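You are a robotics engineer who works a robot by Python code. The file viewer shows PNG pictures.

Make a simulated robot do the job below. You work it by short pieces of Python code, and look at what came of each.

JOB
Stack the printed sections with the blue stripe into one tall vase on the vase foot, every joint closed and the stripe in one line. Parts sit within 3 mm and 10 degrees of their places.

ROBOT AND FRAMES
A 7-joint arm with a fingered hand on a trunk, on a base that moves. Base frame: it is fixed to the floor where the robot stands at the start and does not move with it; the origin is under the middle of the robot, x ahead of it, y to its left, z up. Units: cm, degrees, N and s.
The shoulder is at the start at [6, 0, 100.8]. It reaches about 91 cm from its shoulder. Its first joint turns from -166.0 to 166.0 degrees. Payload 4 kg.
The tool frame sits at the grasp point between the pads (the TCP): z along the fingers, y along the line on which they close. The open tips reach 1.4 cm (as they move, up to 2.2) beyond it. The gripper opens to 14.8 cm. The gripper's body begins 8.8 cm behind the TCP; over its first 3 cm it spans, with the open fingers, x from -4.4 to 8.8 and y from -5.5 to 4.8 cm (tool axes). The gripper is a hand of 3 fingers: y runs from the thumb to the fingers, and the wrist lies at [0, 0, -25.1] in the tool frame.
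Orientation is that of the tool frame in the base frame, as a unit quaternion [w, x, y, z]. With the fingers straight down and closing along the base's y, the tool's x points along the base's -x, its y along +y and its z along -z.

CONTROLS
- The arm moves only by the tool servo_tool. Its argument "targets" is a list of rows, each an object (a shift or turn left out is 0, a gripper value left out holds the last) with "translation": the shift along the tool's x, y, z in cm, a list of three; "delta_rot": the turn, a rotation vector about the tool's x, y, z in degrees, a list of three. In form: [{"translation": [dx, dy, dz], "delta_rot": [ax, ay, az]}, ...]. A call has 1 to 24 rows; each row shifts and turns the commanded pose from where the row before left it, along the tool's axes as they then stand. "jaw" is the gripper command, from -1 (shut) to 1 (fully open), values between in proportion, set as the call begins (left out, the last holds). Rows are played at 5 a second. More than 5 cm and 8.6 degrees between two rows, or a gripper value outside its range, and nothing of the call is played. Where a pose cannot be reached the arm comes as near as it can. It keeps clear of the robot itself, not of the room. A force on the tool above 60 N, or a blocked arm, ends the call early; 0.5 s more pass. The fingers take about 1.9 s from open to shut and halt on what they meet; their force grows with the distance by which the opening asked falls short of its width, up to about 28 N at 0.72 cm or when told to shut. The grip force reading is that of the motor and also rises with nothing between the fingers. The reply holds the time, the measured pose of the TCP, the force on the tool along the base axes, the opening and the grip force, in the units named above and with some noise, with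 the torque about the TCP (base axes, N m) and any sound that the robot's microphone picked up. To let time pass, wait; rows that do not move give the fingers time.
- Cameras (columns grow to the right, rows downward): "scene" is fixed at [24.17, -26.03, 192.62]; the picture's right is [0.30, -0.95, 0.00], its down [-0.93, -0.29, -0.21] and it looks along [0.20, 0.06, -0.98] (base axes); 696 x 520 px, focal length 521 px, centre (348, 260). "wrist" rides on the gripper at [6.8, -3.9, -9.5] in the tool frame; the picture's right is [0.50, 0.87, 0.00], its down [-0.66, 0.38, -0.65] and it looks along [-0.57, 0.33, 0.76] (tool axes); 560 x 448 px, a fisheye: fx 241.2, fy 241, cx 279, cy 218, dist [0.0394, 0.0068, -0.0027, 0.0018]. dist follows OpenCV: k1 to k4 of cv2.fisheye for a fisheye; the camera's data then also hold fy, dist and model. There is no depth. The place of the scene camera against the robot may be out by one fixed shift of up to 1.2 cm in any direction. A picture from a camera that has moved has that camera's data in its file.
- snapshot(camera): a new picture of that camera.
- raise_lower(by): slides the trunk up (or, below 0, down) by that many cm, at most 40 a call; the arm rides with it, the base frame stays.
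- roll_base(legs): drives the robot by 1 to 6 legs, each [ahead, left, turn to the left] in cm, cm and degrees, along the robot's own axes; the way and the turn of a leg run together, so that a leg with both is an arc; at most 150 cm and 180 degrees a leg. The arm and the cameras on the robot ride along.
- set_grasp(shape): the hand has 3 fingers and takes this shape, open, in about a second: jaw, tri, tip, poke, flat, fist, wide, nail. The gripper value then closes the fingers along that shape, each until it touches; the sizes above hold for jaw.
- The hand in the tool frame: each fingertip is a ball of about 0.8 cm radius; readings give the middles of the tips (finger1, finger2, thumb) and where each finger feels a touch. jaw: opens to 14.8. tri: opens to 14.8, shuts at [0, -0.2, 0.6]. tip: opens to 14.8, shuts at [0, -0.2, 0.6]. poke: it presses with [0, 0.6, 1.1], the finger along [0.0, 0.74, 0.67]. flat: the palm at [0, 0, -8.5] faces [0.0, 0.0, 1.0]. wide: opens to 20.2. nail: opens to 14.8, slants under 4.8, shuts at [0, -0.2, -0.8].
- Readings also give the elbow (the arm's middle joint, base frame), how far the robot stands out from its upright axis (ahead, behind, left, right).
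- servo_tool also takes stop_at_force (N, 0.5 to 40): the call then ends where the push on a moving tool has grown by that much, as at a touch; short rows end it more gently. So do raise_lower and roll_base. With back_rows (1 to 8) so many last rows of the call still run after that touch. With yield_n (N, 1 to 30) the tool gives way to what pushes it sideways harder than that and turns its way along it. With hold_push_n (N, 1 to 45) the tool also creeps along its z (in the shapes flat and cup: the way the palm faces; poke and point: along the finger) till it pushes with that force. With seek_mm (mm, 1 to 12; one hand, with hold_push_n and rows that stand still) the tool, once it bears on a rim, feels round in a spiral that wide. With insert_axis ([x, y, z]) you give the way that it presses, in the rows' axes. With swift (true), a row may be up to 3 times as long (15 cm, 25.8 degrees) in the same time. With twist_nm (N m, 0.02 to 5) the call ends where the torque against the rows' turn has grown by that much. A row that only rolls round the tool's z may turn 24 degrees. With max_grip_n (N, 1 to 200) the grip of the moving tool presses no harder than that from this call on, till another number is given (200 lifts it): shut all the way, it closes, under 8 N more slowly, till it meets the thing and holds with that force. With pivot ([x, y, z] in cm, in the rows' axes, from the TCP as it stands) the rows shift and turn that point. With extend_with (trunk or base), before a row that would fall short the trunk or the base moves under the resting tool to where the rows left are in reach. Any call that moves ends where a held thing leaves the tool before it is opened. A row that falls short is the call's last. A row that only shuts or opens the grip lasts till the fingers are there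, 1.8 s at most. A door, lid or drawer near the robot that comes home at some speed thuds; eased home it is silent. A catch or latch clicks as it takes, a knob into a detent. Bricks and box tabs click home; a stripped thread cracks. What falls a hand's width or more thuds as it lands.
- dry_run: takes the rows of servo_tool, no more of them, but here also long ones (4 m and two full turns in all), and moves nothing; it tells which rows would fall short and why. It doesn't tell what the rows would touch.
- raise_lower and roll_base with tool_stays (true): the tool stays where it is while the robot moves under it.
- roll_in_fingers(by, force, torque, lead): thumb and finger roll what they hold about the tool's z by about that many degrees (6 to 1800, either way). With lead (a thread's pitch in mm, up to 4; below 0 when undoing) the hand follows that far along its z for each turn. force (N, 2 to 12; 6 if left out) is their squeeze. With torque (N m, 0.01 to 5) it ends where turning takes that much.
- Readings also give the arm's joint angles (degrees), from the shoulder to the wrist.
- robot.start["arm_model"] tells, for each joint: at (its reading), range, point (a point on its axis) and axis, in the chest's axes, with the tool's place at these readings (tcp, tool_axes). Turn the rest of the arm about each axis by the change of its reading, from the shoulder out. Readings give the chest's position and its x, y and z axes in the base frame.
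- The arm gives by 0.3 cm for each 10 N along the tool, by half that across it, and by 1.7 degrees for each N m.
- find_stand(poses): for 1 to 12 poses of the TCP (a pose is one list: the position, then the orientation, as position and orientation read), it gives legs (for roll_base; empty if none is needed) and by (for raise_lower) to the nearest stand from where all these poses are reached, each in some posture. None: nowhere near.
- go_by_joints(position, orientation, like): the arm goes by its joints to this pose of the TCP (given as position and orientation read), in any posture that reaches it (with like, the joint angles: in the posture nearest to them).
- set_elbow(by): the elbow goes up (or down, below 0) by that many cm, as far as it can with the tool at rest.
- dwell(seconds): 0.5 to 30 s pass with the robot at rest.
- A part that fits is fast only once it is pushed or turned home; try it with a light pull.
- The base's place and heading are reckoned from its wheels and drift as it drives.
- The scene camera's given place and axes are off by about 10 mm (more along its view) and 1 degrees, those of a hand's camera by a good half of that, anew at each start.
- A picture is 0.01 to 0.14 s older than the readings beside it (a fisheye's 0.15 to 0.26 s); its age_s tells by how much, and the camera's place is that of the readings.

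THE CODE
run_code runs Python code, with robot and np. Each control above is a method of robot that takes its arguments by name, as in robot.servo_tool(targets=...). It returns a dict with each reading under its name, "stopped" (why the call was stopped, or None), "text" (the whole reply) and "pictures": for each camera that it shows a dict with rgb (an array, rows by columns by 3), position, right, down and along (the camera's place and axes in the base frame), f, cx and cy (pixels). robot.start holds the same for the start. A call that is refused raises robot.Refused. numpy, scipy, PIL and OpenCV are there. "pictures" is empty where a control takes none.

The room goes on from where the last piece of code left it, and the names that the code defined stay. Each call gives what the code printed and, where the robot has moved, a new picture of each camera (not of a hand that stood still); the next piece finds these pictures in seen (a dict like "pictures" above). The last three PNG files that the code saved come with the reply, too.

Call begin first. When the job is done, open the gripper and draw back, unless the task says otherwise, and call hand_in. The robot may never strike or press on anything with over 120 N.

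Request:
begin()

```text
The code runs in /workdir/runs/start0.
time_s: 0.0
position: [10.82, -29.29, 106.19]
orientation: [0.0, 0.0, 1.0, 0.0]
ft_force: [-0.2, 0.4, 0.4]
torque: [-0.02, 0.0, -0.01]
finger_gap: 14.78
grip_force: 0.0
shape: jaw
fingertips: [[7.05, 4.07, 0.61], [-7.12, 4.15, 0.53], [0.01, -8.19, 0.55]]
joint angles: [4.7, -25.3, -55.7, 113.0, -20.8, 82.5, -144.8]
elbow: [-6.97, -2.2, 132.18]
trunk travel left (down, up): [-44.3, 14.7]
robot x, y, heading: [-0.02, 0.38, 0.1]
stands out: [26.1, 28.5, 30.7, 38.4]
chest position: [-0.01, 0.02, 100.69]
chest axes: [[1.0, 0.0, 0.0001], [0.0, 1.0, 0.0], [-0.0001, 0.0, 1.0]]
at 0 s; pictures: scene, wrist
```

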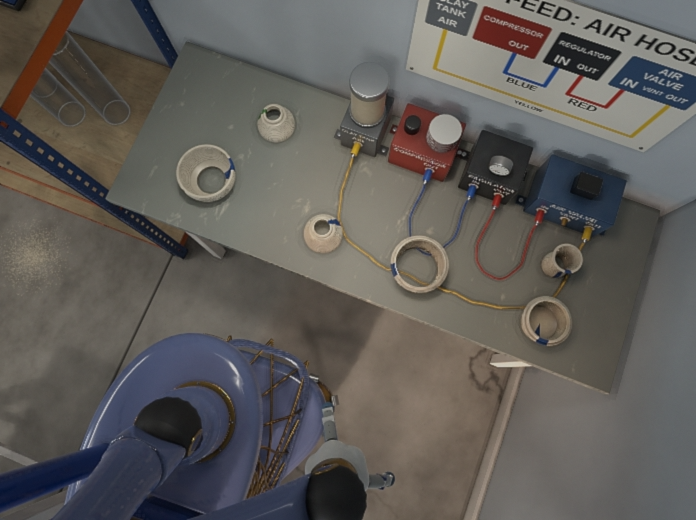

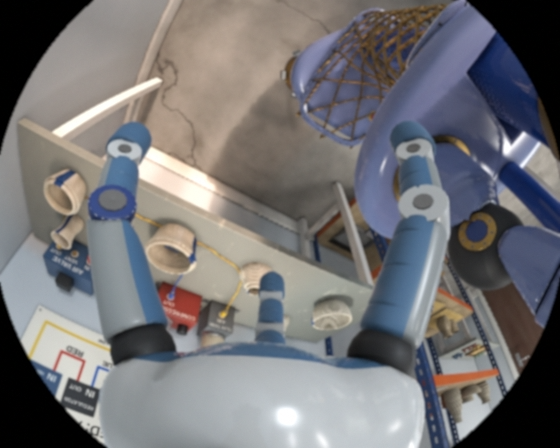

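```python
import cv2, numpy as np
from PIL import Image
s=robot.start
for k,v in s.items():
    if k!='pictures': print(k, v)
for c,p in s['pictures'].items():
    print(c,{k:v for k,v in p.items() if k!='rgb'})
im=s['pictures']['scene']['rgb']
Image.fromarray(im[40:400,90:400]).resize((310*4,360*4),Image.BICUBIC).save('a.png')
Image.fromarray(im[140:400,360:670]).resize((310*4,260*4),Image.BICUBIC).save('b.png')
```

```text
stopped None
text time_s: 0.0
position: [10.82, -29.29, 106.19]
orientation: [0.0, 0.0, 1.0, 0.0]
ft_force: [-0.2, 0.4, 0.4]
torque: [-0.02, 0.0, -0.01]
finger_gap: 14.78
grip_force: 0.0
shape: jaw
fingertips: [[7.05, 4.07, 0.61], [-7.12, 4.15, 0.53], [0.01, -8.19, 0.55]]
joint angles: [4.7, -25.3, -55.7, 113.0, -20.8, 82.5, -144.8]
elbow: [-6.97, -2.2, 132.18]
trunk travel left (down, up): [-44.3, 14.7]
robot x, y, heading: [-0.02, 0.38, 0.1]
stands out: [26.1, 28.5, 30.7, 38.4]
chest position: [-0.01, 0.02, 100.69]
chest axes: [[1.0, 0.0, 0.0001], [0.0, 1.0, 0.0], [-0.0001, 0.0, 1.0]]
time_s 0.0
position [10.82, -29.29, 106.19]
orientation [0.0, 0.0, 1.0, 0.0]
ft_force [-0.2, 0.4, 0.4]
torque [-0.02, 0.0, -0.01]
finger_gap 14.78
grip_force 0.0
shape jaw
fingertips [[7.05, 4.07, 0.61], [-7.12, 4.15, 0.53], [0.01, -8.19, 0.55]]
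joint angles [4.7, -25.3, -55.7, 113.0, -20.8, 82.5, -144.8]
elbow [-6.97, -2.2, 132.18]
trunk travel left (down, up) [-44.3, 14.7]
robot x, y, heading [-0.02, 0.38, 0.1]
stands out [26.1, 28.5, 30.7, 38.4]
chest position [-0.01, 0.02, 100.69]
chest axes [[1.0, 0.0, 0.0001], [0.0, 1.0, 0.0], [-0.0001, 0.0, 1.0]]
arm_model {'at': [4.7, -25.27, -55.71, 112.97, -20.84, 82.46, -144.81], 'range': [[-164.0, 164.0], [-84.0, 118.0], [-147.0, 147.0], [2.0, 147.0], [-164.0, 164.0], [-115.0, 115.0], [-172.0, 172.0]], 'point': [[6.01, 0.0, -16.17], [6.01, 0.0, 0.02], [1.71, 0.35, 9.15], [-6.71, -1.98, 31.34], [-1.6, -11.48, 33.36], [10.97, -29.3, 30.47], [10.96, -29.3, 23.47]], 'axis': [[-0.0001, 0.0, -1.0], [0.0819, 0.9966, 0.0], [-0.4255, 0.0349, 0.9043], [0.7907, 0.5003, 0.3527], [0.5713, -0.8102, -0.1314], [0.8173, 0.5762, 0.0], [-0.0001, 0.0002, -1.0]], 'slides': [False, False, False, False, False, False, False], 'tcp': [10.96, -29.29, 5.4], 'tool_axes': [[-1.0, 0.0001, 0.0001], [0.0001, 1.0, 0.0002], [-0.0001, 0.0002, -1.0]]}
scene {'position': array([ 24.17, -26.03, 192.62]), 'right': array([ 0.3006, -0.9538,  0.    ]), 'down': array([-0.9318, -0.2937, -0.2134]), 'along': array([ 0.2036,  0.0642, -0.977 ]), 'f': 521.0, 'cx': 348.0, 'cy': 260.0, 'age_s': 0.092}
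wrist {'position': array([  4.2 , -33.19, 115.58]), 'right': array([-4.984e-01,  8.669e-01,  4.000e-04]), 'down': array([0.6559, 0.3767, 0.6542]), 'along': array([ 0.5669,  0.3264, -0.7563]), 'f': 241.2, 'cx': 279.0, 'cy': 218.0, 'fy': 241.0, 'dist': array([ 0.0394,  0.0068, -0.0027,  0.0018]), 'model': 'fisheye', 'age_s': 0.167}
at 0 s; pictures: a.png, b.png
```

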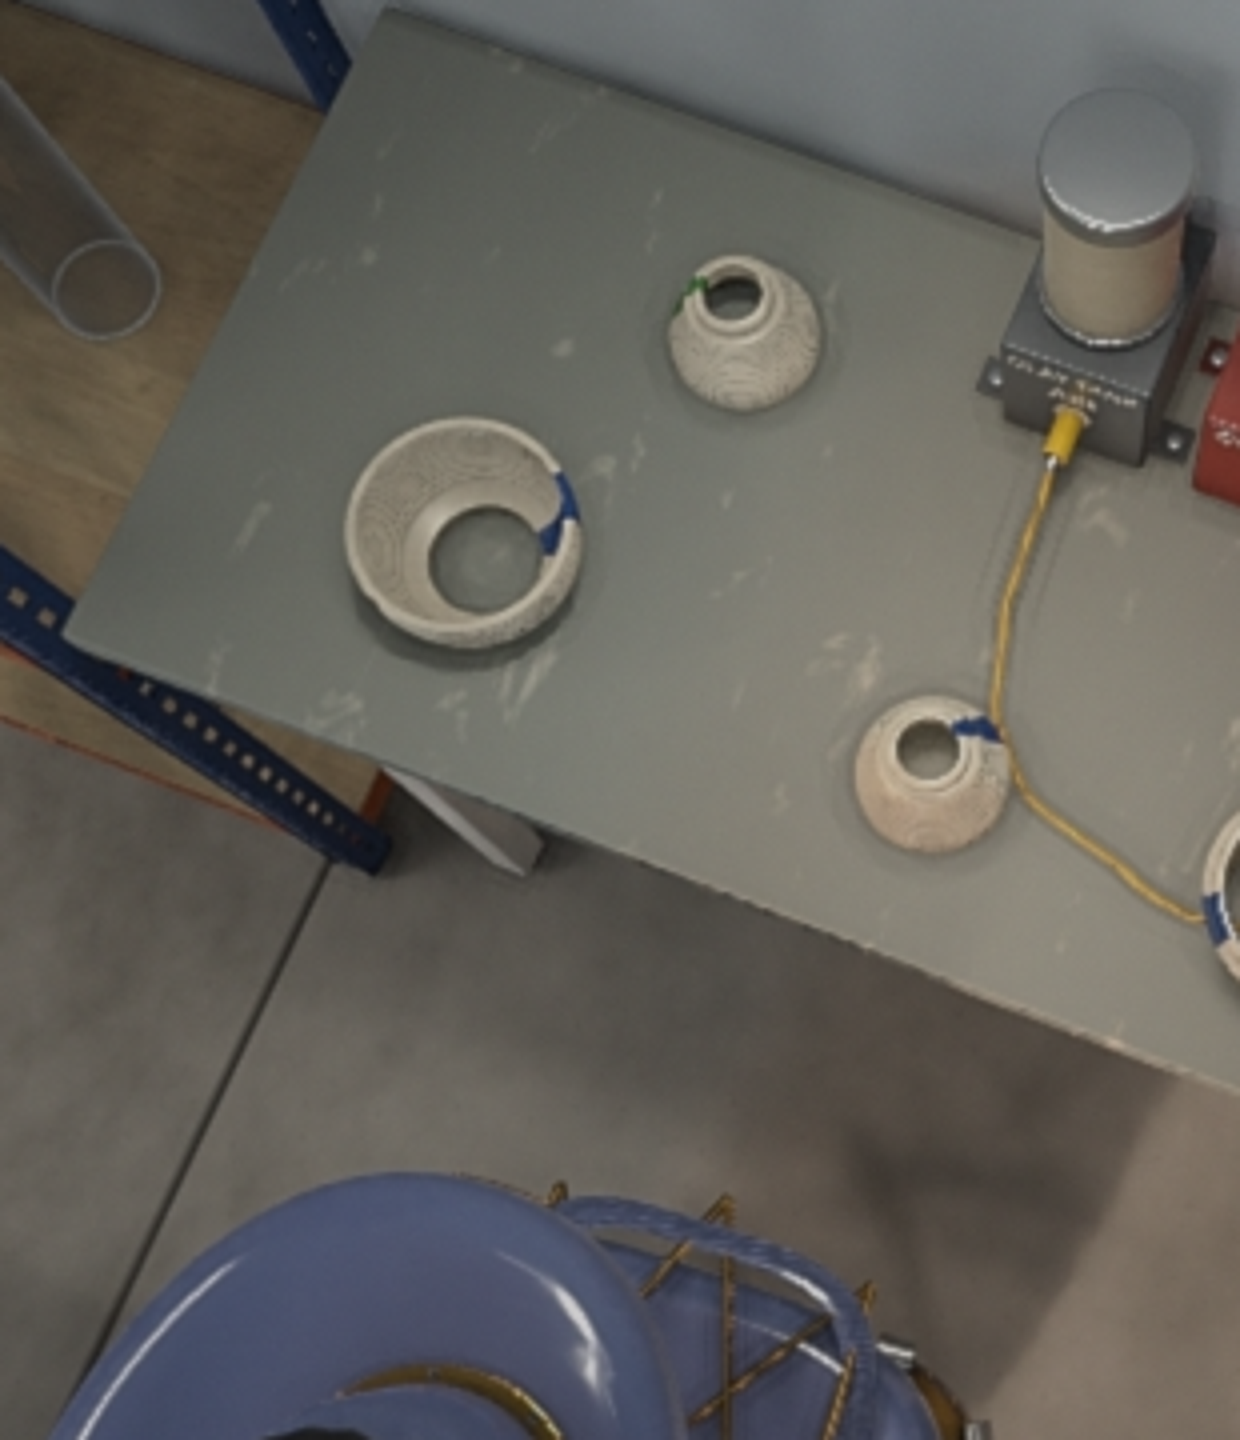

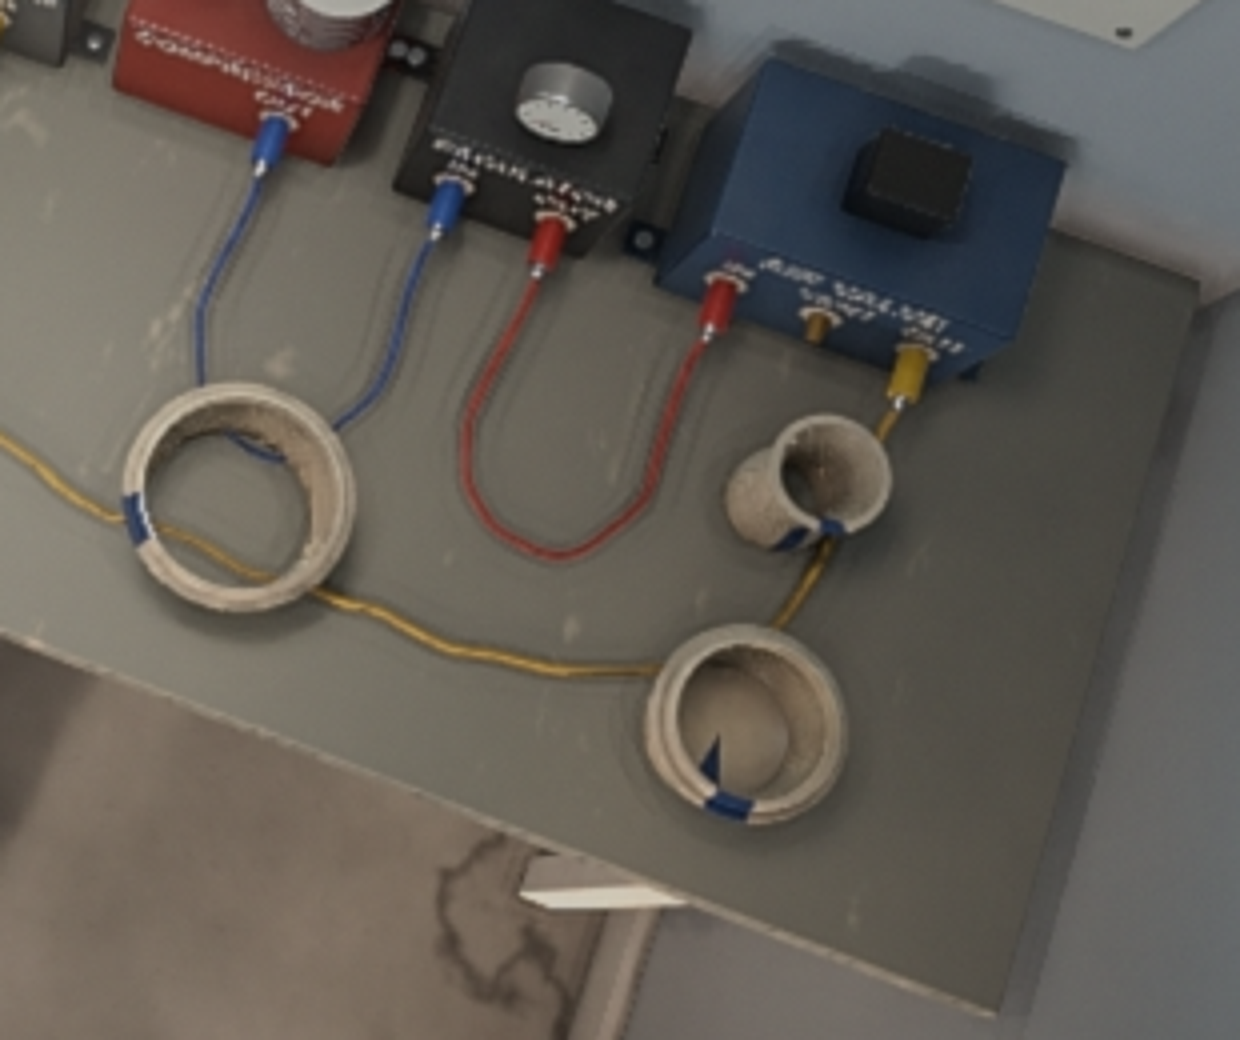

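```python
from scipy.spatial.transform import Rotation as Rot
def ray(p,u,v):
    if p.get('model')=='fisheye':
        K=np.array([[p['f'],0,p['cx']],[0,p['fy'],p['cy']],[0,0,1.]])
        x=(u-p['cx'])/p['f']; y=(v-p['cy'])/p['fy']
        td=np.hypot(x,y); th=td; k=p['dist']
        for i in range(20):
            f=th*(1+k[0]*th**2+k[1]*th**4+k[2]*th**6+k[3]*th**8)-td
            df=1+3*k[0]*th**2+5*k[1]*th**4+7*k[2]*th**6+9*k[3]*th**8
            th-=f/df
        d=np.array([np.sin(th)*x/max(td,1e-9),np.sin(th)*y/max(td,1e-9),np.cos(th)])
    else:
        d=np.array([(u-p['cx'])/p['f'],(v-p['cy'])/p['f'],1.])
    w=d[0]*p['right']+d[1]*p['down']+d[2]*p['along']
    return w/np.linalg.norm(w)
def proj(p,X):
    X=np.atleast_2d(np.asarray(X,float))-p['position']
    c=np.stack([X@p['right'],X@p['down'],X@p['along']],1)
    if p.get('model')=='fisheye':
        r=np.hypot(c[:,0],c[:,1]); th=np.arctan2(r,c[:,2]); k=p['dist']
        td=th*(1+k[0]*th**2+k[1]*th**4+k[2]*th**6+k[3]*th**8)
        return np.stack([p['cx']+p['f']*td*c[:,0]/np.maximum(r,1e-9),p['cy']+p['fy']*td*c[:,1]/np.maximum(r,1e-9)],1)
    return np.stack([p['cx']+p['f']*c[:,0]/c[:,2],p['cy']+p['f']*c[:,1]/c[:,2]],1)
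def onz(p,u,v,z):
    d=ray(p,u,v); return p['position']+d*(z-p['position'][2])/d[2]
def tri(obs):
    A=np.zeros((3,3));b=np.zeros(3)
    for p,u,v in obs:
        d=ray(p,u,v);M=np.eye(3)-np.outer(d,d);A+=M;b+=M@p['position']
    X=np.linalg.solve(A,b)
    return X,[np.linalg.norm(np.cross(X-p['position'],ray(p,u,v))) for p,u,v in obs]
S0=s['pictures']['scene'];W0=s['pictures']['wrist']
print('table corner',tri([(S0,610,394),(W0,22,119)]))
print('foot',tri([(S0,547,321),(W0,62,195)]))
print('ring',tri([(S0,420,264),(W0,171,256)]))
for z in (70,75,80):
    print(z,[onz(S0,u,v,z).round(1) for u,v in [(610,394),(106,199),(187,42),(660,211)]])
Image.fromarray(W0['rgb'][100:400,0:400]).resize((1200,900),Image.BICUBIC).save('a.png')
```

```text
table corner (array([ 37.29322513, -81.55141731,  75.72328857]), [np.float64(0.1251700677493926), np.float64(0.12517006774941425)])
foot (array([ 47.1837452 , -63.06915329,  82.1291971 ]), [np.float64(0.16432552985395268), np.float64(0.16432552985392715)])
ring (array([ 50.93448765, -34.19519864,  82.61903671]), [np.float64(0.31143862564572483), np.float64(0.3114386256457296)])
70 [array([ 37.8, -84.4,  70. ]), array([46.5, 43.7, 70. ]), array([93.3, 40.5, 70. ]), array([ 84.6, -87.5,  70. ])]
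75 [array([ 37.3, -82. ,  75. ]), array([45.6, 40.9, 75. ]), array([90.5, 37.8, 75. ]), array([ 82.1, -84.9,  75. ])]
80 [array([ 36.7, -79.6,  80. ]), array([44.6, 38. , 80. ]), array([87.7, 35.1, 80. ]), array([ 79.6, -82.4,  80. ])]
at 0 s; pictures: a.png
```

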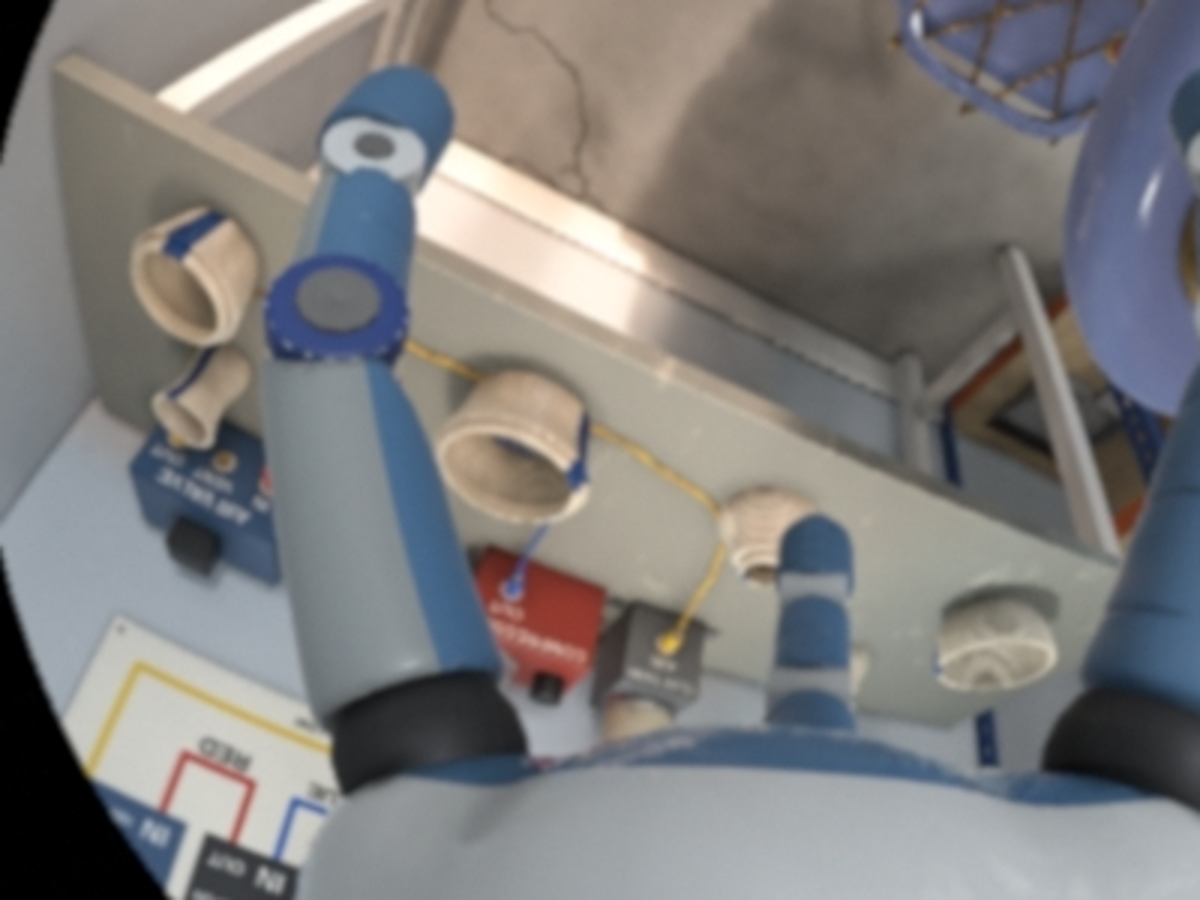

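```python
last=dict(s)
LOG=[]
def q2R(q): return Rot.from_quat([q[1],q[2],q[3],q[0]]).as_matrix()
def R2q(R):
    q=Rot.from_matrix(R).as_quat(); return [float(q[3]),float(q[0]),float(q[1]),float(q[2])]
def upd(r):
    global last
    last=r; return r
def pose(): return np.array(last['position'],float), q2R(last['orientation'])
R0=q2R([0,0,1,0])
def Rz(a): return Rot.from_euler('z',a,degrees=True).as_matrix()
def Rdown(yaw): return Rz(yaw)@R0
def mkrows(p0,Ra,p1,Rb,step=4.0,rstep=7.5,n=None):
    rv=Rot.from_matrix(Ra.T@Rb).as_rotvec()
    if n is None: n=int(max(1,np.ceil(np.linalg.norm(p1-p0)/step),np.ceil(np.degrees(np.linalg.norm(rv))/rstep)))
    rows=[];Rc=Ra.copy()
    for i in range(n):
        rows.append({'translation':[float(x) for x in Rc.T@((p1-p0)/n)],'delta_rot':[float(x) for x in np.degrees(rv/n)]})
        Rc=Rc@Rot.from_rotvec(rv/n).as_matrix()
    return rows
def show(r=None):
    r=r or last
    R=q2R(r['orientation'])
    print('t',r['time_s'],'pos',r['position'],'z',R[:,2].round(3),'y',R[:,1].round(3),'F',r['ft_force'],'T',r['torque'],'gap',r['finger_gap'],'gf',r['grip_force'],'stop',r['stopped'])
def move(p=None,R=None,step=4.0,rstep=7.5,quiet=False,**kw):
    p0,Ra=pose()
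    p1=p0 if p is None else np.array(p,float); Rb=Ra if R is None else R
    rows=mkrows(p0,Ra,p1,Rb,step,rstep)
    for i in range(0,len(rows),24):
        r=upd(robot.servo_tool(targets=rows[i:i+24],**kw))
        if r['stopped']: break
    if not quiet: show()
    return r
def dry(p,R):
    p0,Ra=pose()
    rows=mkrows(p0,Ra,np.array(p,float),R,n=8)
    r=robot.dry_run(targets=rows); print(r['text']); return r
PICS={}
def snap(name,cam='wrist'):
    r=robot.snapshot(camera=cam); PICS[name]=r['pictures'][cam]; return PICS[name]
def crop(p,box,sc,fn):
    x0,y0,x1,y1=box
    im=p['rgb'] if isinstance(p,dict) else p
    Image.fromarray(im).crop((x0,y0,x1,y1)).resize((int((x1-x0)*sc),int((y1-y0)*sc)),Image.BICUBIC).save(fn)
dry([40,-50,104],Rdown(0))
r=move([40,-50,104],Rdown(0))
print(r['text'])
```

```text
would fall short: row 8 (row 8: the arm is stretched; short by 0.5 cm and 0.0 degrees; the last pose is in reach with the trunk moved by 5.0 cm; with extend_with the robot looks for a place from which the rows are in reach)
fingertips at the last pose, as now bent (base frame): [[33.1, -45.9, 103.4], [47.3, -45.9, 103.4], [40.2, -58.2, 103.4]]
t 2.9 pos [39.89, -49.72, 103.8] z [ 0.002  0.    -1.   ] y [0. 1. 0.] F [1.1, 0.8, -0.1] T [0.01, 0.01, -0.01] gap 14.78 gf 0.0 stop None
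time_s: 2.9
position: [39.89, -49.72, 103.8]
orientation: [0.001, 0.0, 1.0, 0.0]
ft_force: [1.1, 0.8, -0.1]
torque: [0.01, 0.01, -0.01]
finger_gap: 14.78
grip_force: 0.0
shape: jaw
fingertips: [[7.05, 4.07, 0.61], [-7.12, 4.15, 0.53], [0.01, -8.19, 0.55]]
joint angles: [-119.9, -61.2, -133.4, 11.1, -42.9, 110.9, -141.4]
elbow: [23.61, -25.11, 114.59]
out of reach, approached as far as the arm can: row 9 (row 9: the arm is stretched; short by 0.5 cm and 0.0 degrees)
joints allow a turn about the tool's z of: [310.0, -30.0]
trunk travel left (down, up): [-44.3, 14.7]
robot x, y, heading: [-0.02, 0.38, 0.1]
stands out: [48.2, 28.5, 30.7, 58.8]
chest position: [-0.02, 0.02, 100.72]
chest axes: [[1.0, -0.0001, 0.0002], [0.0001, 1.0, 0.0], [-0.0002, 0.0, 1.0]]
at 3 s; pictures: scene, wrist
```

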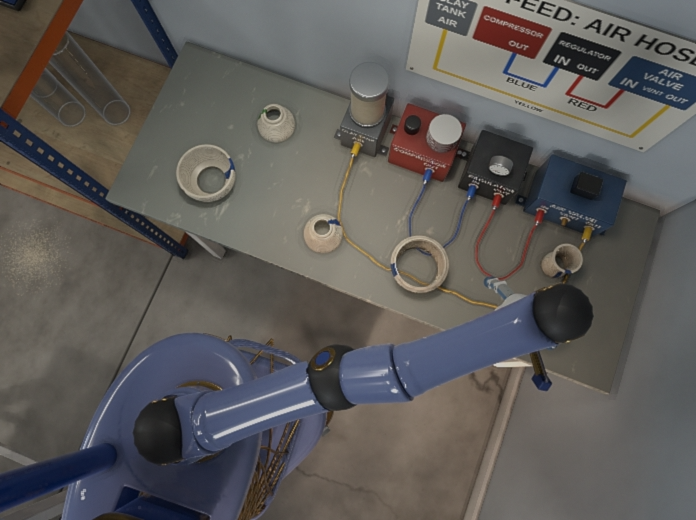

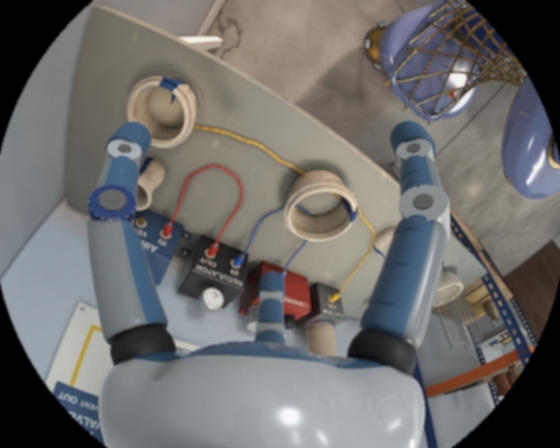

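```python
PICS['s0']=S0;PICS['w0']=W0;PICS['w1']=seen['wrist'];PICS['s1']=seen['scene']
crop(seen['wrist'],(60,40,420,300),3.5,'a.png')
r=move([30,-25,104],Rdown(0))
r=upd(robot.roll_base(legs=[[5,-25,0]]))
print(r['text'])
```

```text
t 5.3 pos [29.97, -24.96, 104.17] z [ 0.    -0.002 -1.   ] y [ 0.     1.    -0.002] F [-0.2, 0.1, -0.1] T [0.03, -0.04, 0.02] gap 14.78 gf 0.2 stop None
time_s: 7.4
position: [35.01, -50.17, 104.17]
orientation: [0.0, 0.0, 1.0, 0.0]
ft_force: [-0.1, -0.2, 0.2]
torque: [0.02, -0.01, -0.01]
finger_gap: 14.78
grip_force: 0.0
shape: jaw
fingertips: [[7.05, 4.07, 0.61], [-7.12, 4.15, 0.53], [0.01, -8.19, 0.55]]
joint angles: [-38.8, -12.2, -75.4, 107.8, -12.2, 75.7, -123.2]
elbow: [8.52, -31.64, 134.01]
trunk travel left (down, up): [-44.2, 14.8]
robot x, y, heading: [4.83, -25.01, 0.2]
stands out: [38.2, 32.2, 31.7, 34.1]
chest position: [5.11, -25.18, 100.78]
chest axes: [[1.0, -0.0006, 0.0], [0.0006, 1.0, 0.0002], [0.0, -0.0002, 1.0]]
at 7 s; pictures: scene, wrist, a.png
```

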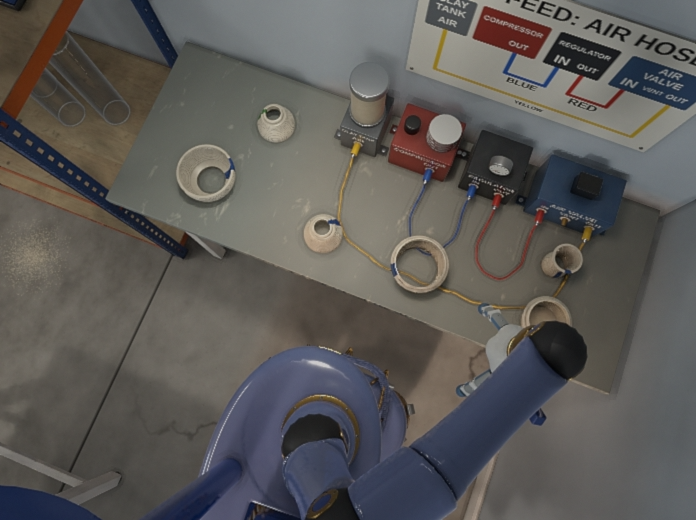

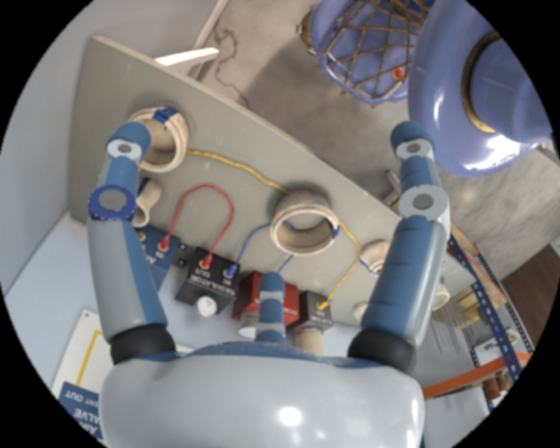

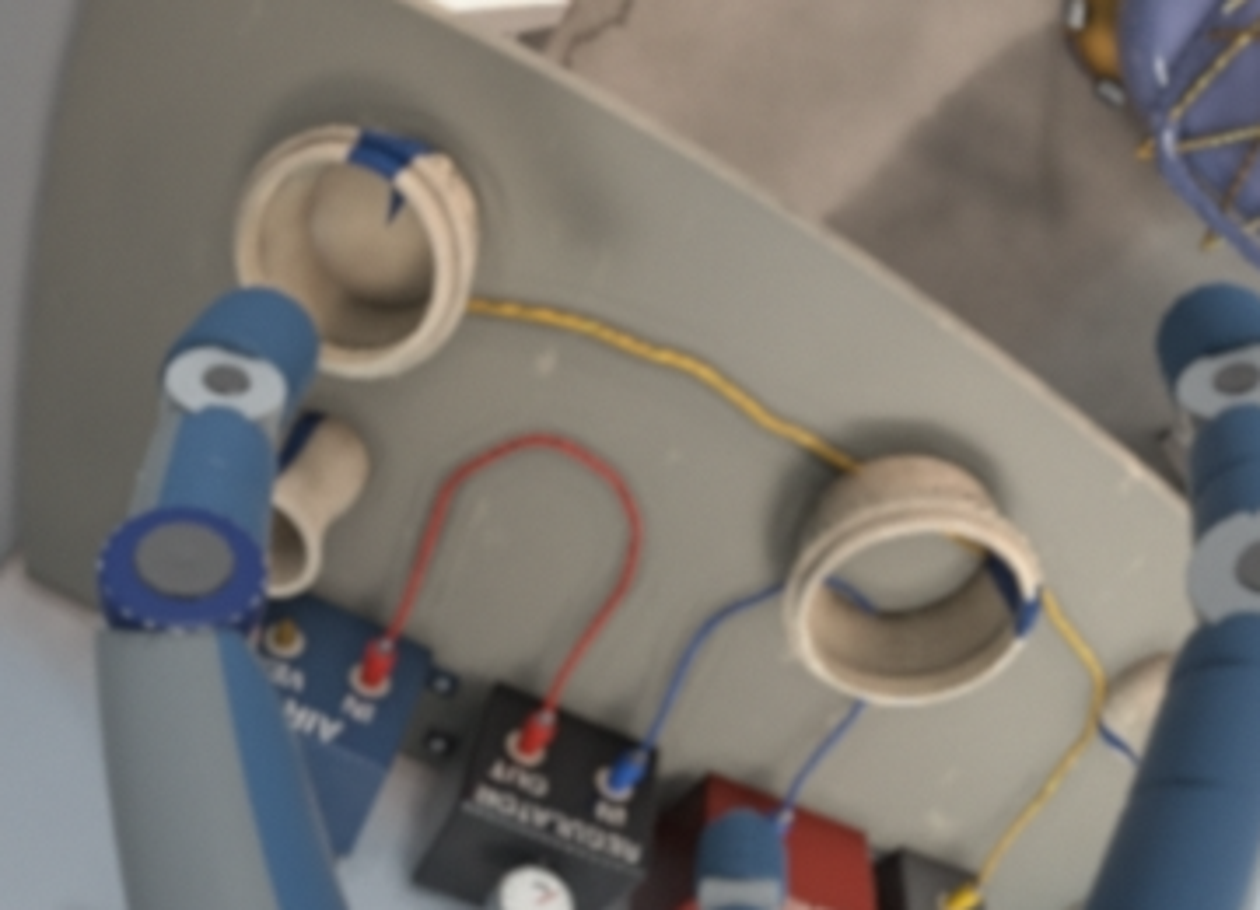

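```python
PICS['w2']=seen['wrist']
import time
def snapp(name):
    upd_r=robot.dwell(seconds=0.5); upd(upd_r)
    r=robot.snapshot(camera='wrist'); p=dict(r['pictures']['wrist'])
    p['tcp']=np.array(upd_r['position'],float); p['R']=q2R(upd_r['orientation']); PICS[name]=p
    return p
def sheet(names,fn,cols=2,sc=1.0,box=None):
    ims=[]
    for n in names:
        im=Image.fromarray(PICS[n]['rgb'] if isinstance(n,str) else n)
        if box: im=im.crop(box)
        ims.append(im.resize((int(im.width*sc),int(im.height*sc)),Image.BICUBIC))
    w,h=ims[0].size; rows=(len(ims)+cols-1)//cols
    o=Image.new('RGB',(w*cols,h*rows))
    for i,im in enumerate(ims): o.paste(im,((i%cols)*w,(i//cols)*h))
    o.save(fn)
move([47,-63,98],Rdown(0))
move([47,-63,91],Rdown(0))
for yaw in (0,-90,-180,-260):
    if yaw: 
        move([47,-63,91],Rdown(yaw+45),quiet=True)
    move([47,-63,91],Rdown(yaw))
    snapp(f'foot{-yaw}')
    print(last['joint angles'])
sheet(['foot0','foot90','foot180','foot260'],'a.png',sc=1.4)
```

```text
t 9.1 pos [47.15, -62.97, 97.83] z [-0.002  0.002 -1.   ] y [0.    1.    0.002] F [0.1, -1.1, 0.1] T [0.03, 0.02, 0.01] gap 14.78 gf 0.0 stop None
t 10.6 pos [46.93, -63.19, 91.07] z [ 0.  0. -1.] y [0. 1. 0.] F [-0.9, -0.2, 0.7] T [0.01, -0.01, -0.01] gap 14.78 gf 0.0 stop None
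t 11.1 pos [46.97, -63.0, 90.98] z [ 0.  0. -1.] y [0.002 1.    0.   ] F [-0.6, 0.3, -0.3] T [-0.02, -0.05, 0.03] gap 14.78 gf 0.1 stop None
[-98.7, -45.6, -122.5, 82.8, -39.1, 73.0, -110.2]
t 15.0 pos [46.9, -62.95, 90.91] z [-0.001 -0.004 -1.   ] y [ 1.    -0.    -0.001] F [0.3, -0.4, 0.3] T [-0.01, -0.01, -0.02] gap 14.78 gf 0.1 stop None
[-100.5, -43.8, -126.3, 82.9, -36.2, 71.5, -22.2]
t 18.9 pos [47.0, -63.09, 90.88] z [ 0.  0. -1.] y [ 0. -1.  0.] F [-0.6, 0.5, -0.1] T [0.05, 0.0, -0.01] gap 14.78 gf 0.0 stop None
[-100.5, -44.0, -126.5, 82.9, -36.1, 71.3, 67.8]
t 22.4 pos [47.12, -62.95, 90.85] z [ 0.001  0.002 -1.   ] y [-0.984 -0.179 -0.002] F [-0.1, 0.0, 0.5] T [0.0, 0.02, 0.0] gap 14.78 gf 0.1 stop None
[-101.4, -43.3, -128.1, 82.8, -34.8, 70.7, 146.7]
at 23 s; pictures: scene, wrist, a.png
```

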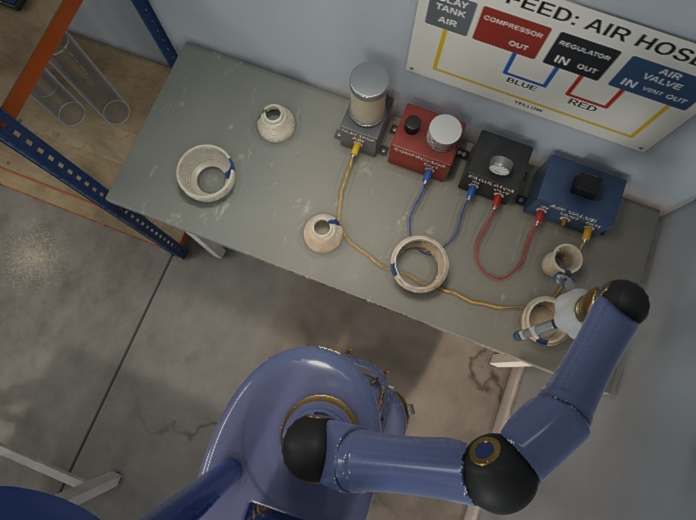

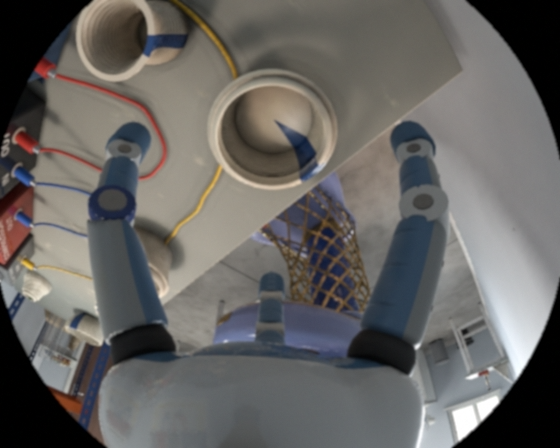

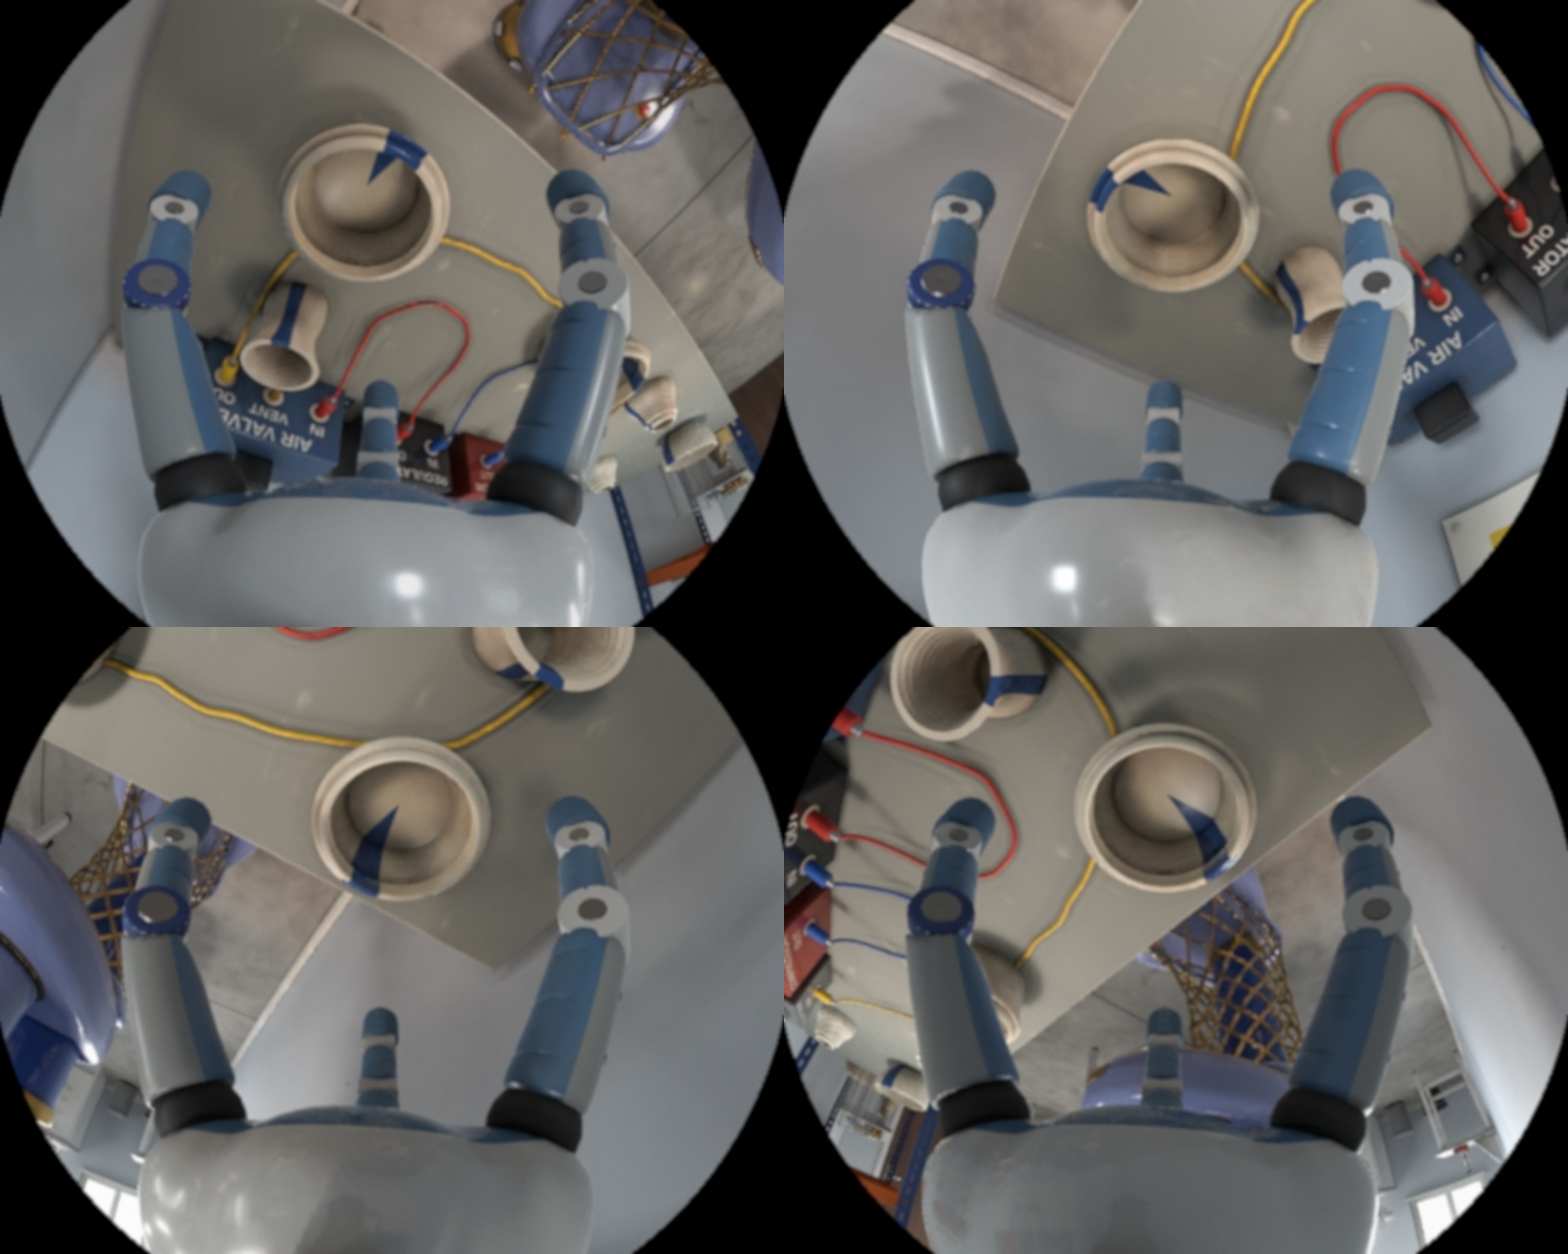

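```python
sheet(['foot0','foot90','foot180','foot260'],'a.png',sc=4,box=(190,55,370,215))
move([47,-63,95],Rdown(-180),quiet=True)
move([49,-48,95],Rdown(-150),quiet=True); snapp('mid150')
move([51,-34,92],Rdown(-180)); snapp('ring180')
move([51,-34,92],Rdown(-90)); snapp('ring90')
move([51,-34,92],Rdown(0)); snapp('ring0')
move([52,-12,90],Rdown(0)); snapp('cone0')
move([52,-12,90],Rdown(-90)); snapp('cone90')
move([52,-12,90],Rdown(-180)); snapp('cone180')
sheet(['ring0','ring90','ring180','cone0','cone90','cone180'],'b.png',cols=3,sc=2.6,box=(180,40,380,240))
print(last['text'])
```

```text
t 29.0 pos [50.89, -34.03, 91.91] z [ 0.002  0.006 -1.   ] y [-0.004 -1.    -0.006] F [0.0, 0.4, -0.2] T [0.02, 0.02, 0.01] gap 14.78 gf 0.2 stop None
t 32.2 pos [50.97, -33.99, 92.01] z [ 0.003  0.003 -1.   ] y [ 1.    -0.003  0.003] F [0.2, -0.5, 0.7] T [0.01, 0.03, -0.03] gap 14.78 gf 0.1 stop None
t 35.6 pos [51.05, -33.99, 92.06] z [ 0.    -0.008 -1.   ] y [-0.012  1.    -0.008] F [-1.3, 0.6, 0.3] T [0.0, 0.0, -0.01] gap 14.78 gf 0.1 stop None
t 37.8 pos [51.9, -12.11, 90.02] z [ 0.  0. -1.] y [0.006 1.    0.   ] F [0.3, -0.5, 0.1] T [0.01, 0.01, -0.01] gap 14.78 gf 0.0 stop None
t 41.0 pos [52.06, -11.96, 90.03] z [-0.001  0.001 -1.   ] y [ 1.     0.    -0.001] F [-0.8, -0.9, 0.1] T [-0.01, 0.02, 0.03] gap 14.78 gf 0.1 stop None
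t 44.2 pos [52.0, -12.01, 90.0] z [-0.004  0.002 -1.   ] y [ 0.004 -1.    -0.002] F [0.1, 0.7, 0.1] T [0.02, -0.01, -0.02] gap 14.78 gf 0.0 stop None
time_s: 44.7
position: [52.0, -12.01, 90.0]
orientation: [-0.001, 1.0, 0.002, -0.002]
ft_force: [-0.5, -0.3, -0.3]
mean force: [-0.16, 0.43, 0.05]
torque: [0.01, 0.02, -0.01]
finger_gap: 14.78
grip_force: 0.1
shape: jaw
fingertips: [[7.05, 4.07, 0.61], [-7.12, 4.15, 0.53], [0.01, -8.19, 0.55]]
joint angles: [-150.0, -33.8, -116.7, 106.4, -34.1, 61.8, 136.4]
elbow: [30.36, -32.54, 127.92]
trunk travel left (down, up): [-44.2, 14.8]
robot x, y, heading: [4.83, -24.97, 0.2]
stands out: [56.4, 32.2, 31.8, 31.8]
chest position: [5.14, -25.27, 100.77]
chest axes: [[1.0, -0.0006, -0.0001], [0.0006, 1.0, -0.0001], [0.0001, 0.0001, 1.0]]
at 45 s; pictures: scene, wrist, a.png, b.png
```

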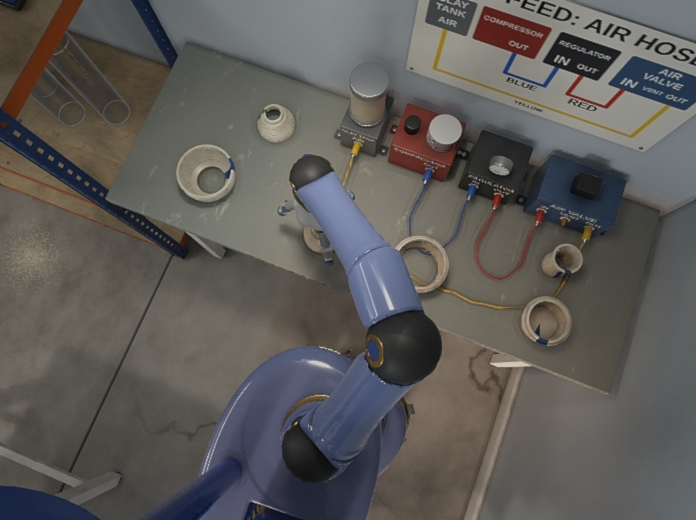

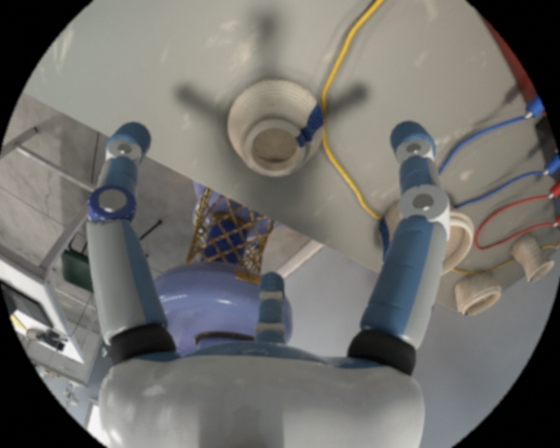

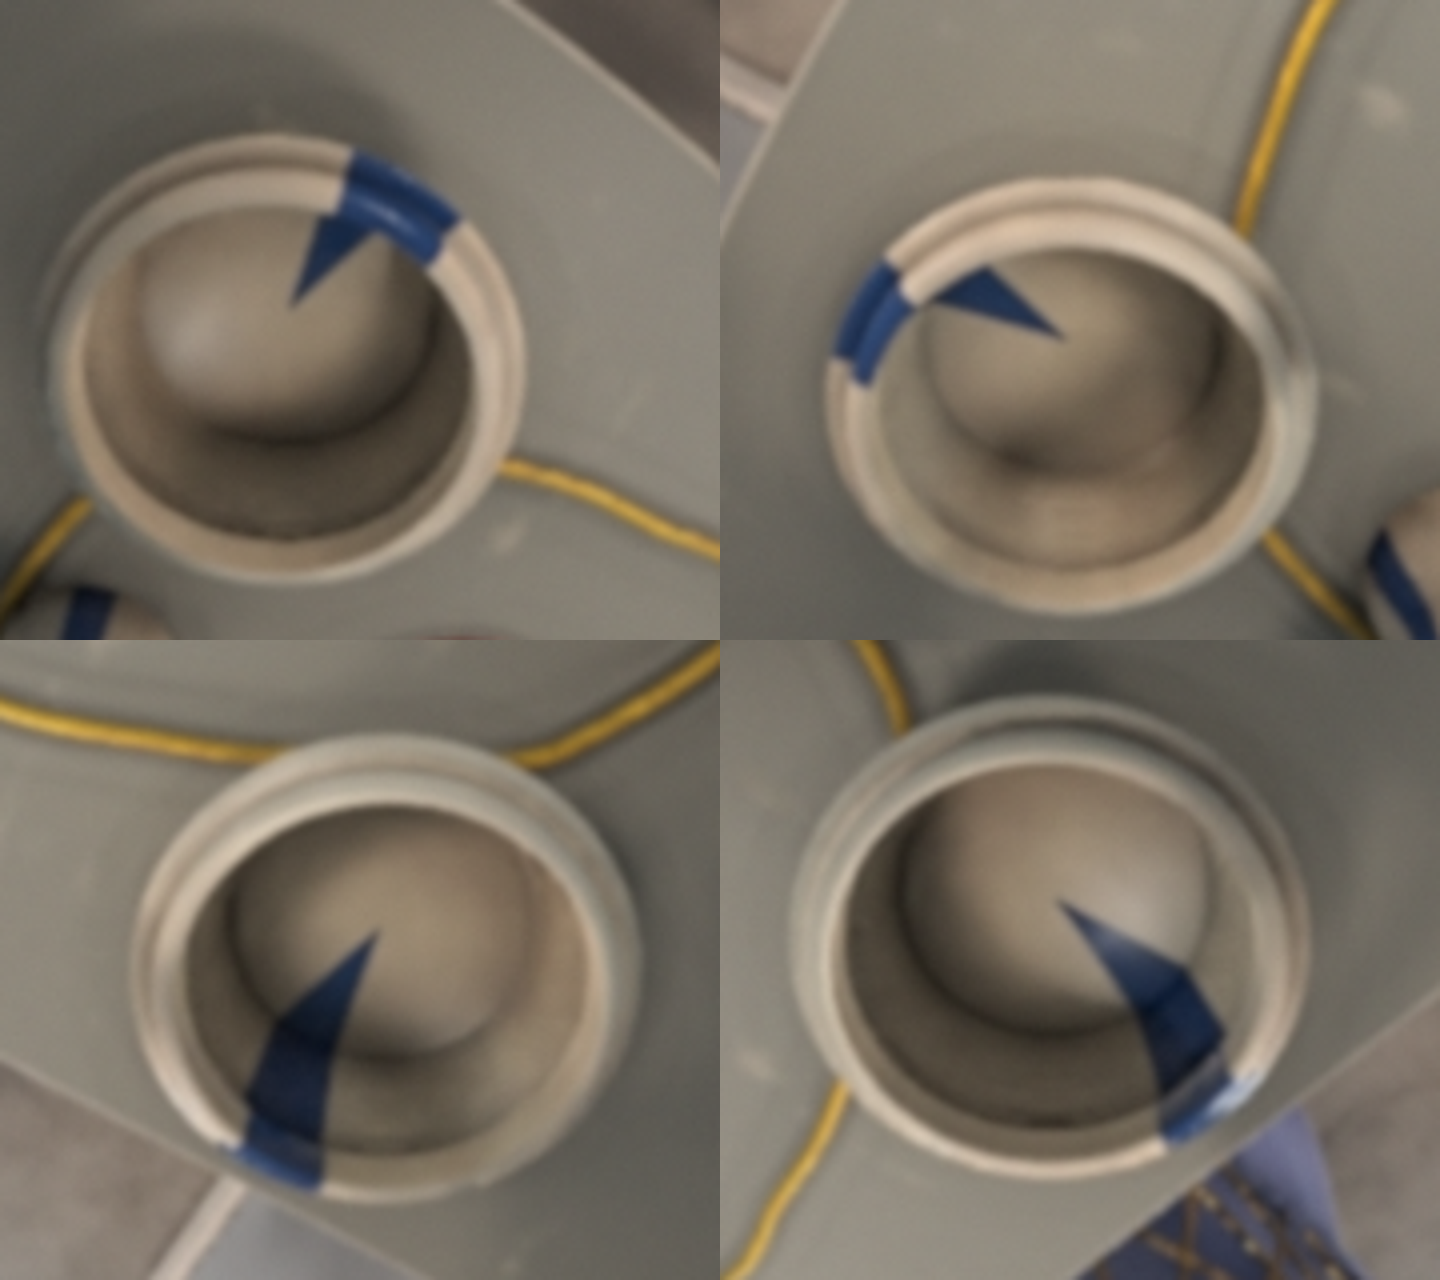

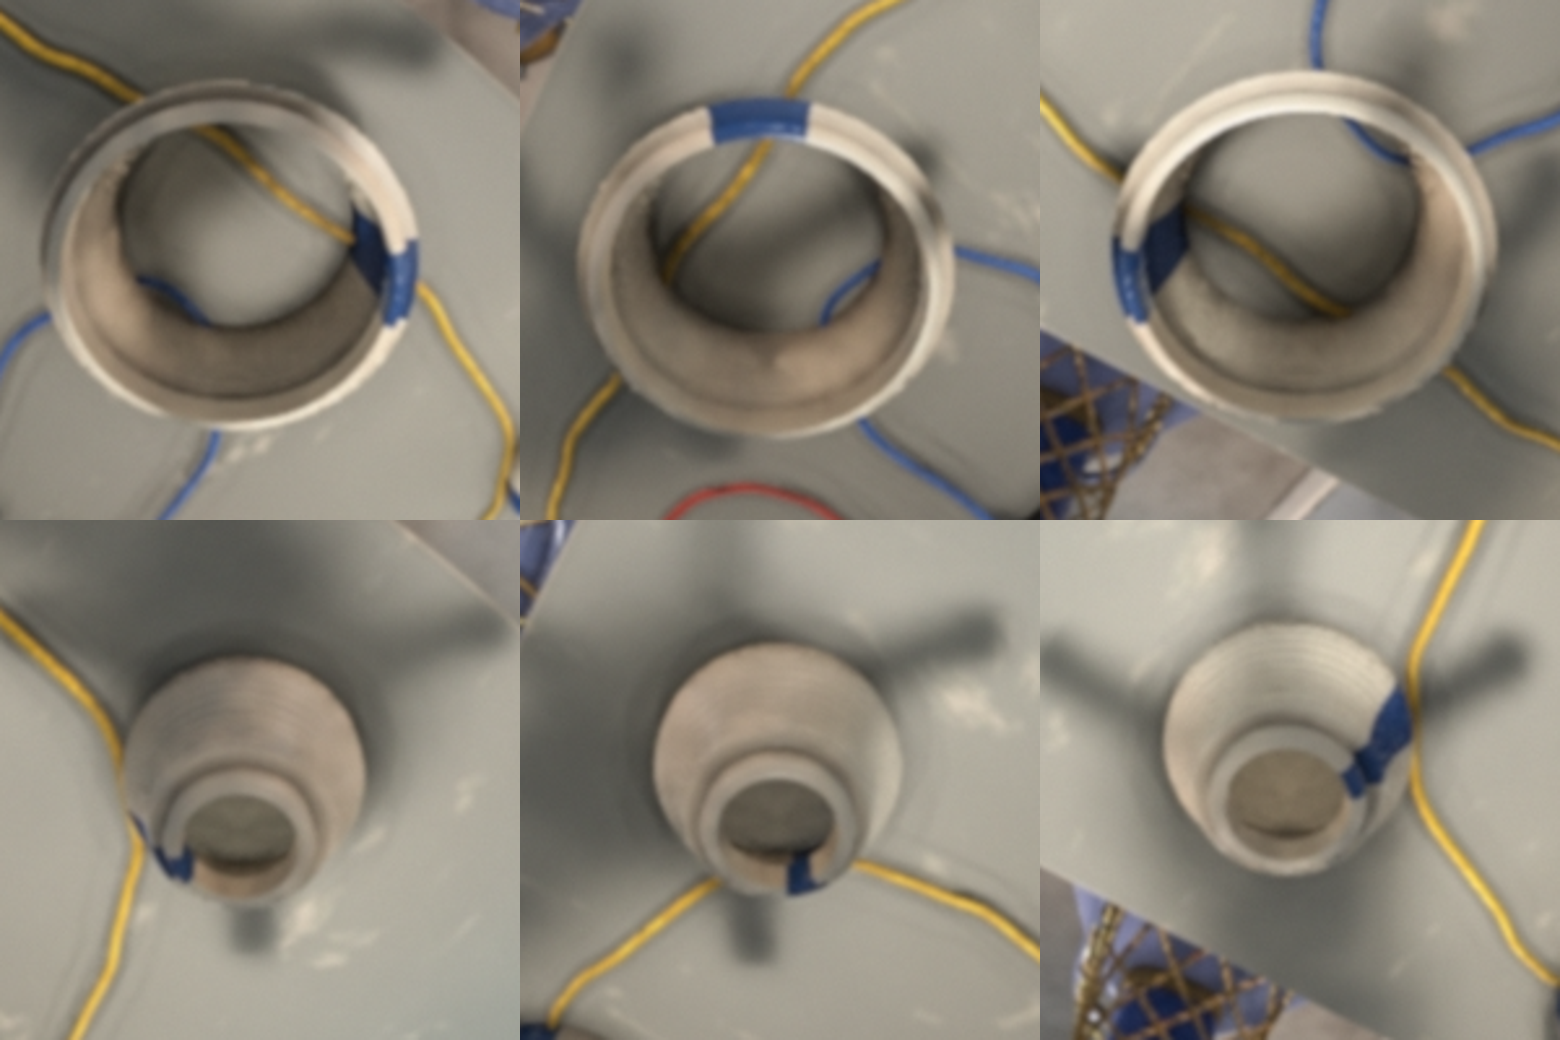

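```python
move([50,-8,97],Rdown(-90),quiet=True)
r=upd(robot.raise_lower(by=10,tool_stays=True)); show()
move([48,4,95],Rdown(0)); snapp('bowlA')
dry([56,19,92],Rdown(0))
move([54,17,92],Rdown(0)); snapp('bowl0')
print(last['text'])
sheet(['bowlA','bowl0'],'a.png',sc=3.5,box=(170,40,400,280))
```

```text
t 49.5 pos [49.92, -7.92, 96.9] z [ 0.006 -0.    -1.   ] y [ 1.    -0.004  0.006] F [0.0, 0.5, -0.8] T [-0.04, 0.04, -0.02] gap 14.78 gf 0.1 stop None
t 52.1 pos [48.5, 1.46, 95.52] z [-0.    -0.002 -1.   ] y [ 0.316  0.949 -0.002] F [0.0, -1.0, 1.2] T [0.01, 0.01, 0.0] gap 14.78 gf 0.0 stop None
would fall short: row 1, 2, 3, 4, 5, 6, 7, 8 (row 1: joint 1 at its end (1 is at the shoulder); short by 2.3 cm and 2.0 degrees; another posture of the arm reaches the last pose; with extend_with the robot looks for a place from which the rows are in reach)
fingertips at the last pose, as now bent (base frame): [[48.9, 23.1, 91.5], [63.1, 23.0, 91.5], [55.9, 10.7, 91.5]]
t 53.3 pos [48.64, 1.45, 95.48] z [ 0.002 -0.    -1.   ] y [0.324 0.946 0.   ] F [-0.3, 0.3, -0.6] T [0.0, -0.02, 0.02] gap 14.78 gf 0.0 stop None
time_s: 53.8
position: [48.64, 1.46, 95.48]
orientation: [0.001, 0.164, 0.986, 0.0]
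ft_force: [-0.3, -0.2, 0.6]
mean force: [0.13, 0.16, -0.43]
torque: [-0.02, 0.02, 0.02]
finger_gap: 14.78
grip_force: 0.1
shape: jaw
fingertips: [[7.05, 4.07, 0.61], [-7.12, 4.15, 0.53], [0.01, -8.19, 0.55]]
joint angles: [-164.0, -73.5, -87.8, 102.4, -73.5, 88.5, 15.3]
elbow: [43.35, -30.36, 120.28]
trunk travel left (down, up): [-54.2, 4.8]
robot x, y, heading: [4.83, -24.97, 0.2]
stands out: [52.6, 32.2, 34.1, 31.8]
chest position: [5.02, -25.11, 110.63]
chest axes: [[1.0, -0.0006, -0.0001], [0.0006, 1.0, -0.0001], [0.0001, 0.0001, 1.0]]
at 54 s; pictures: scene, wrist, a.png
```

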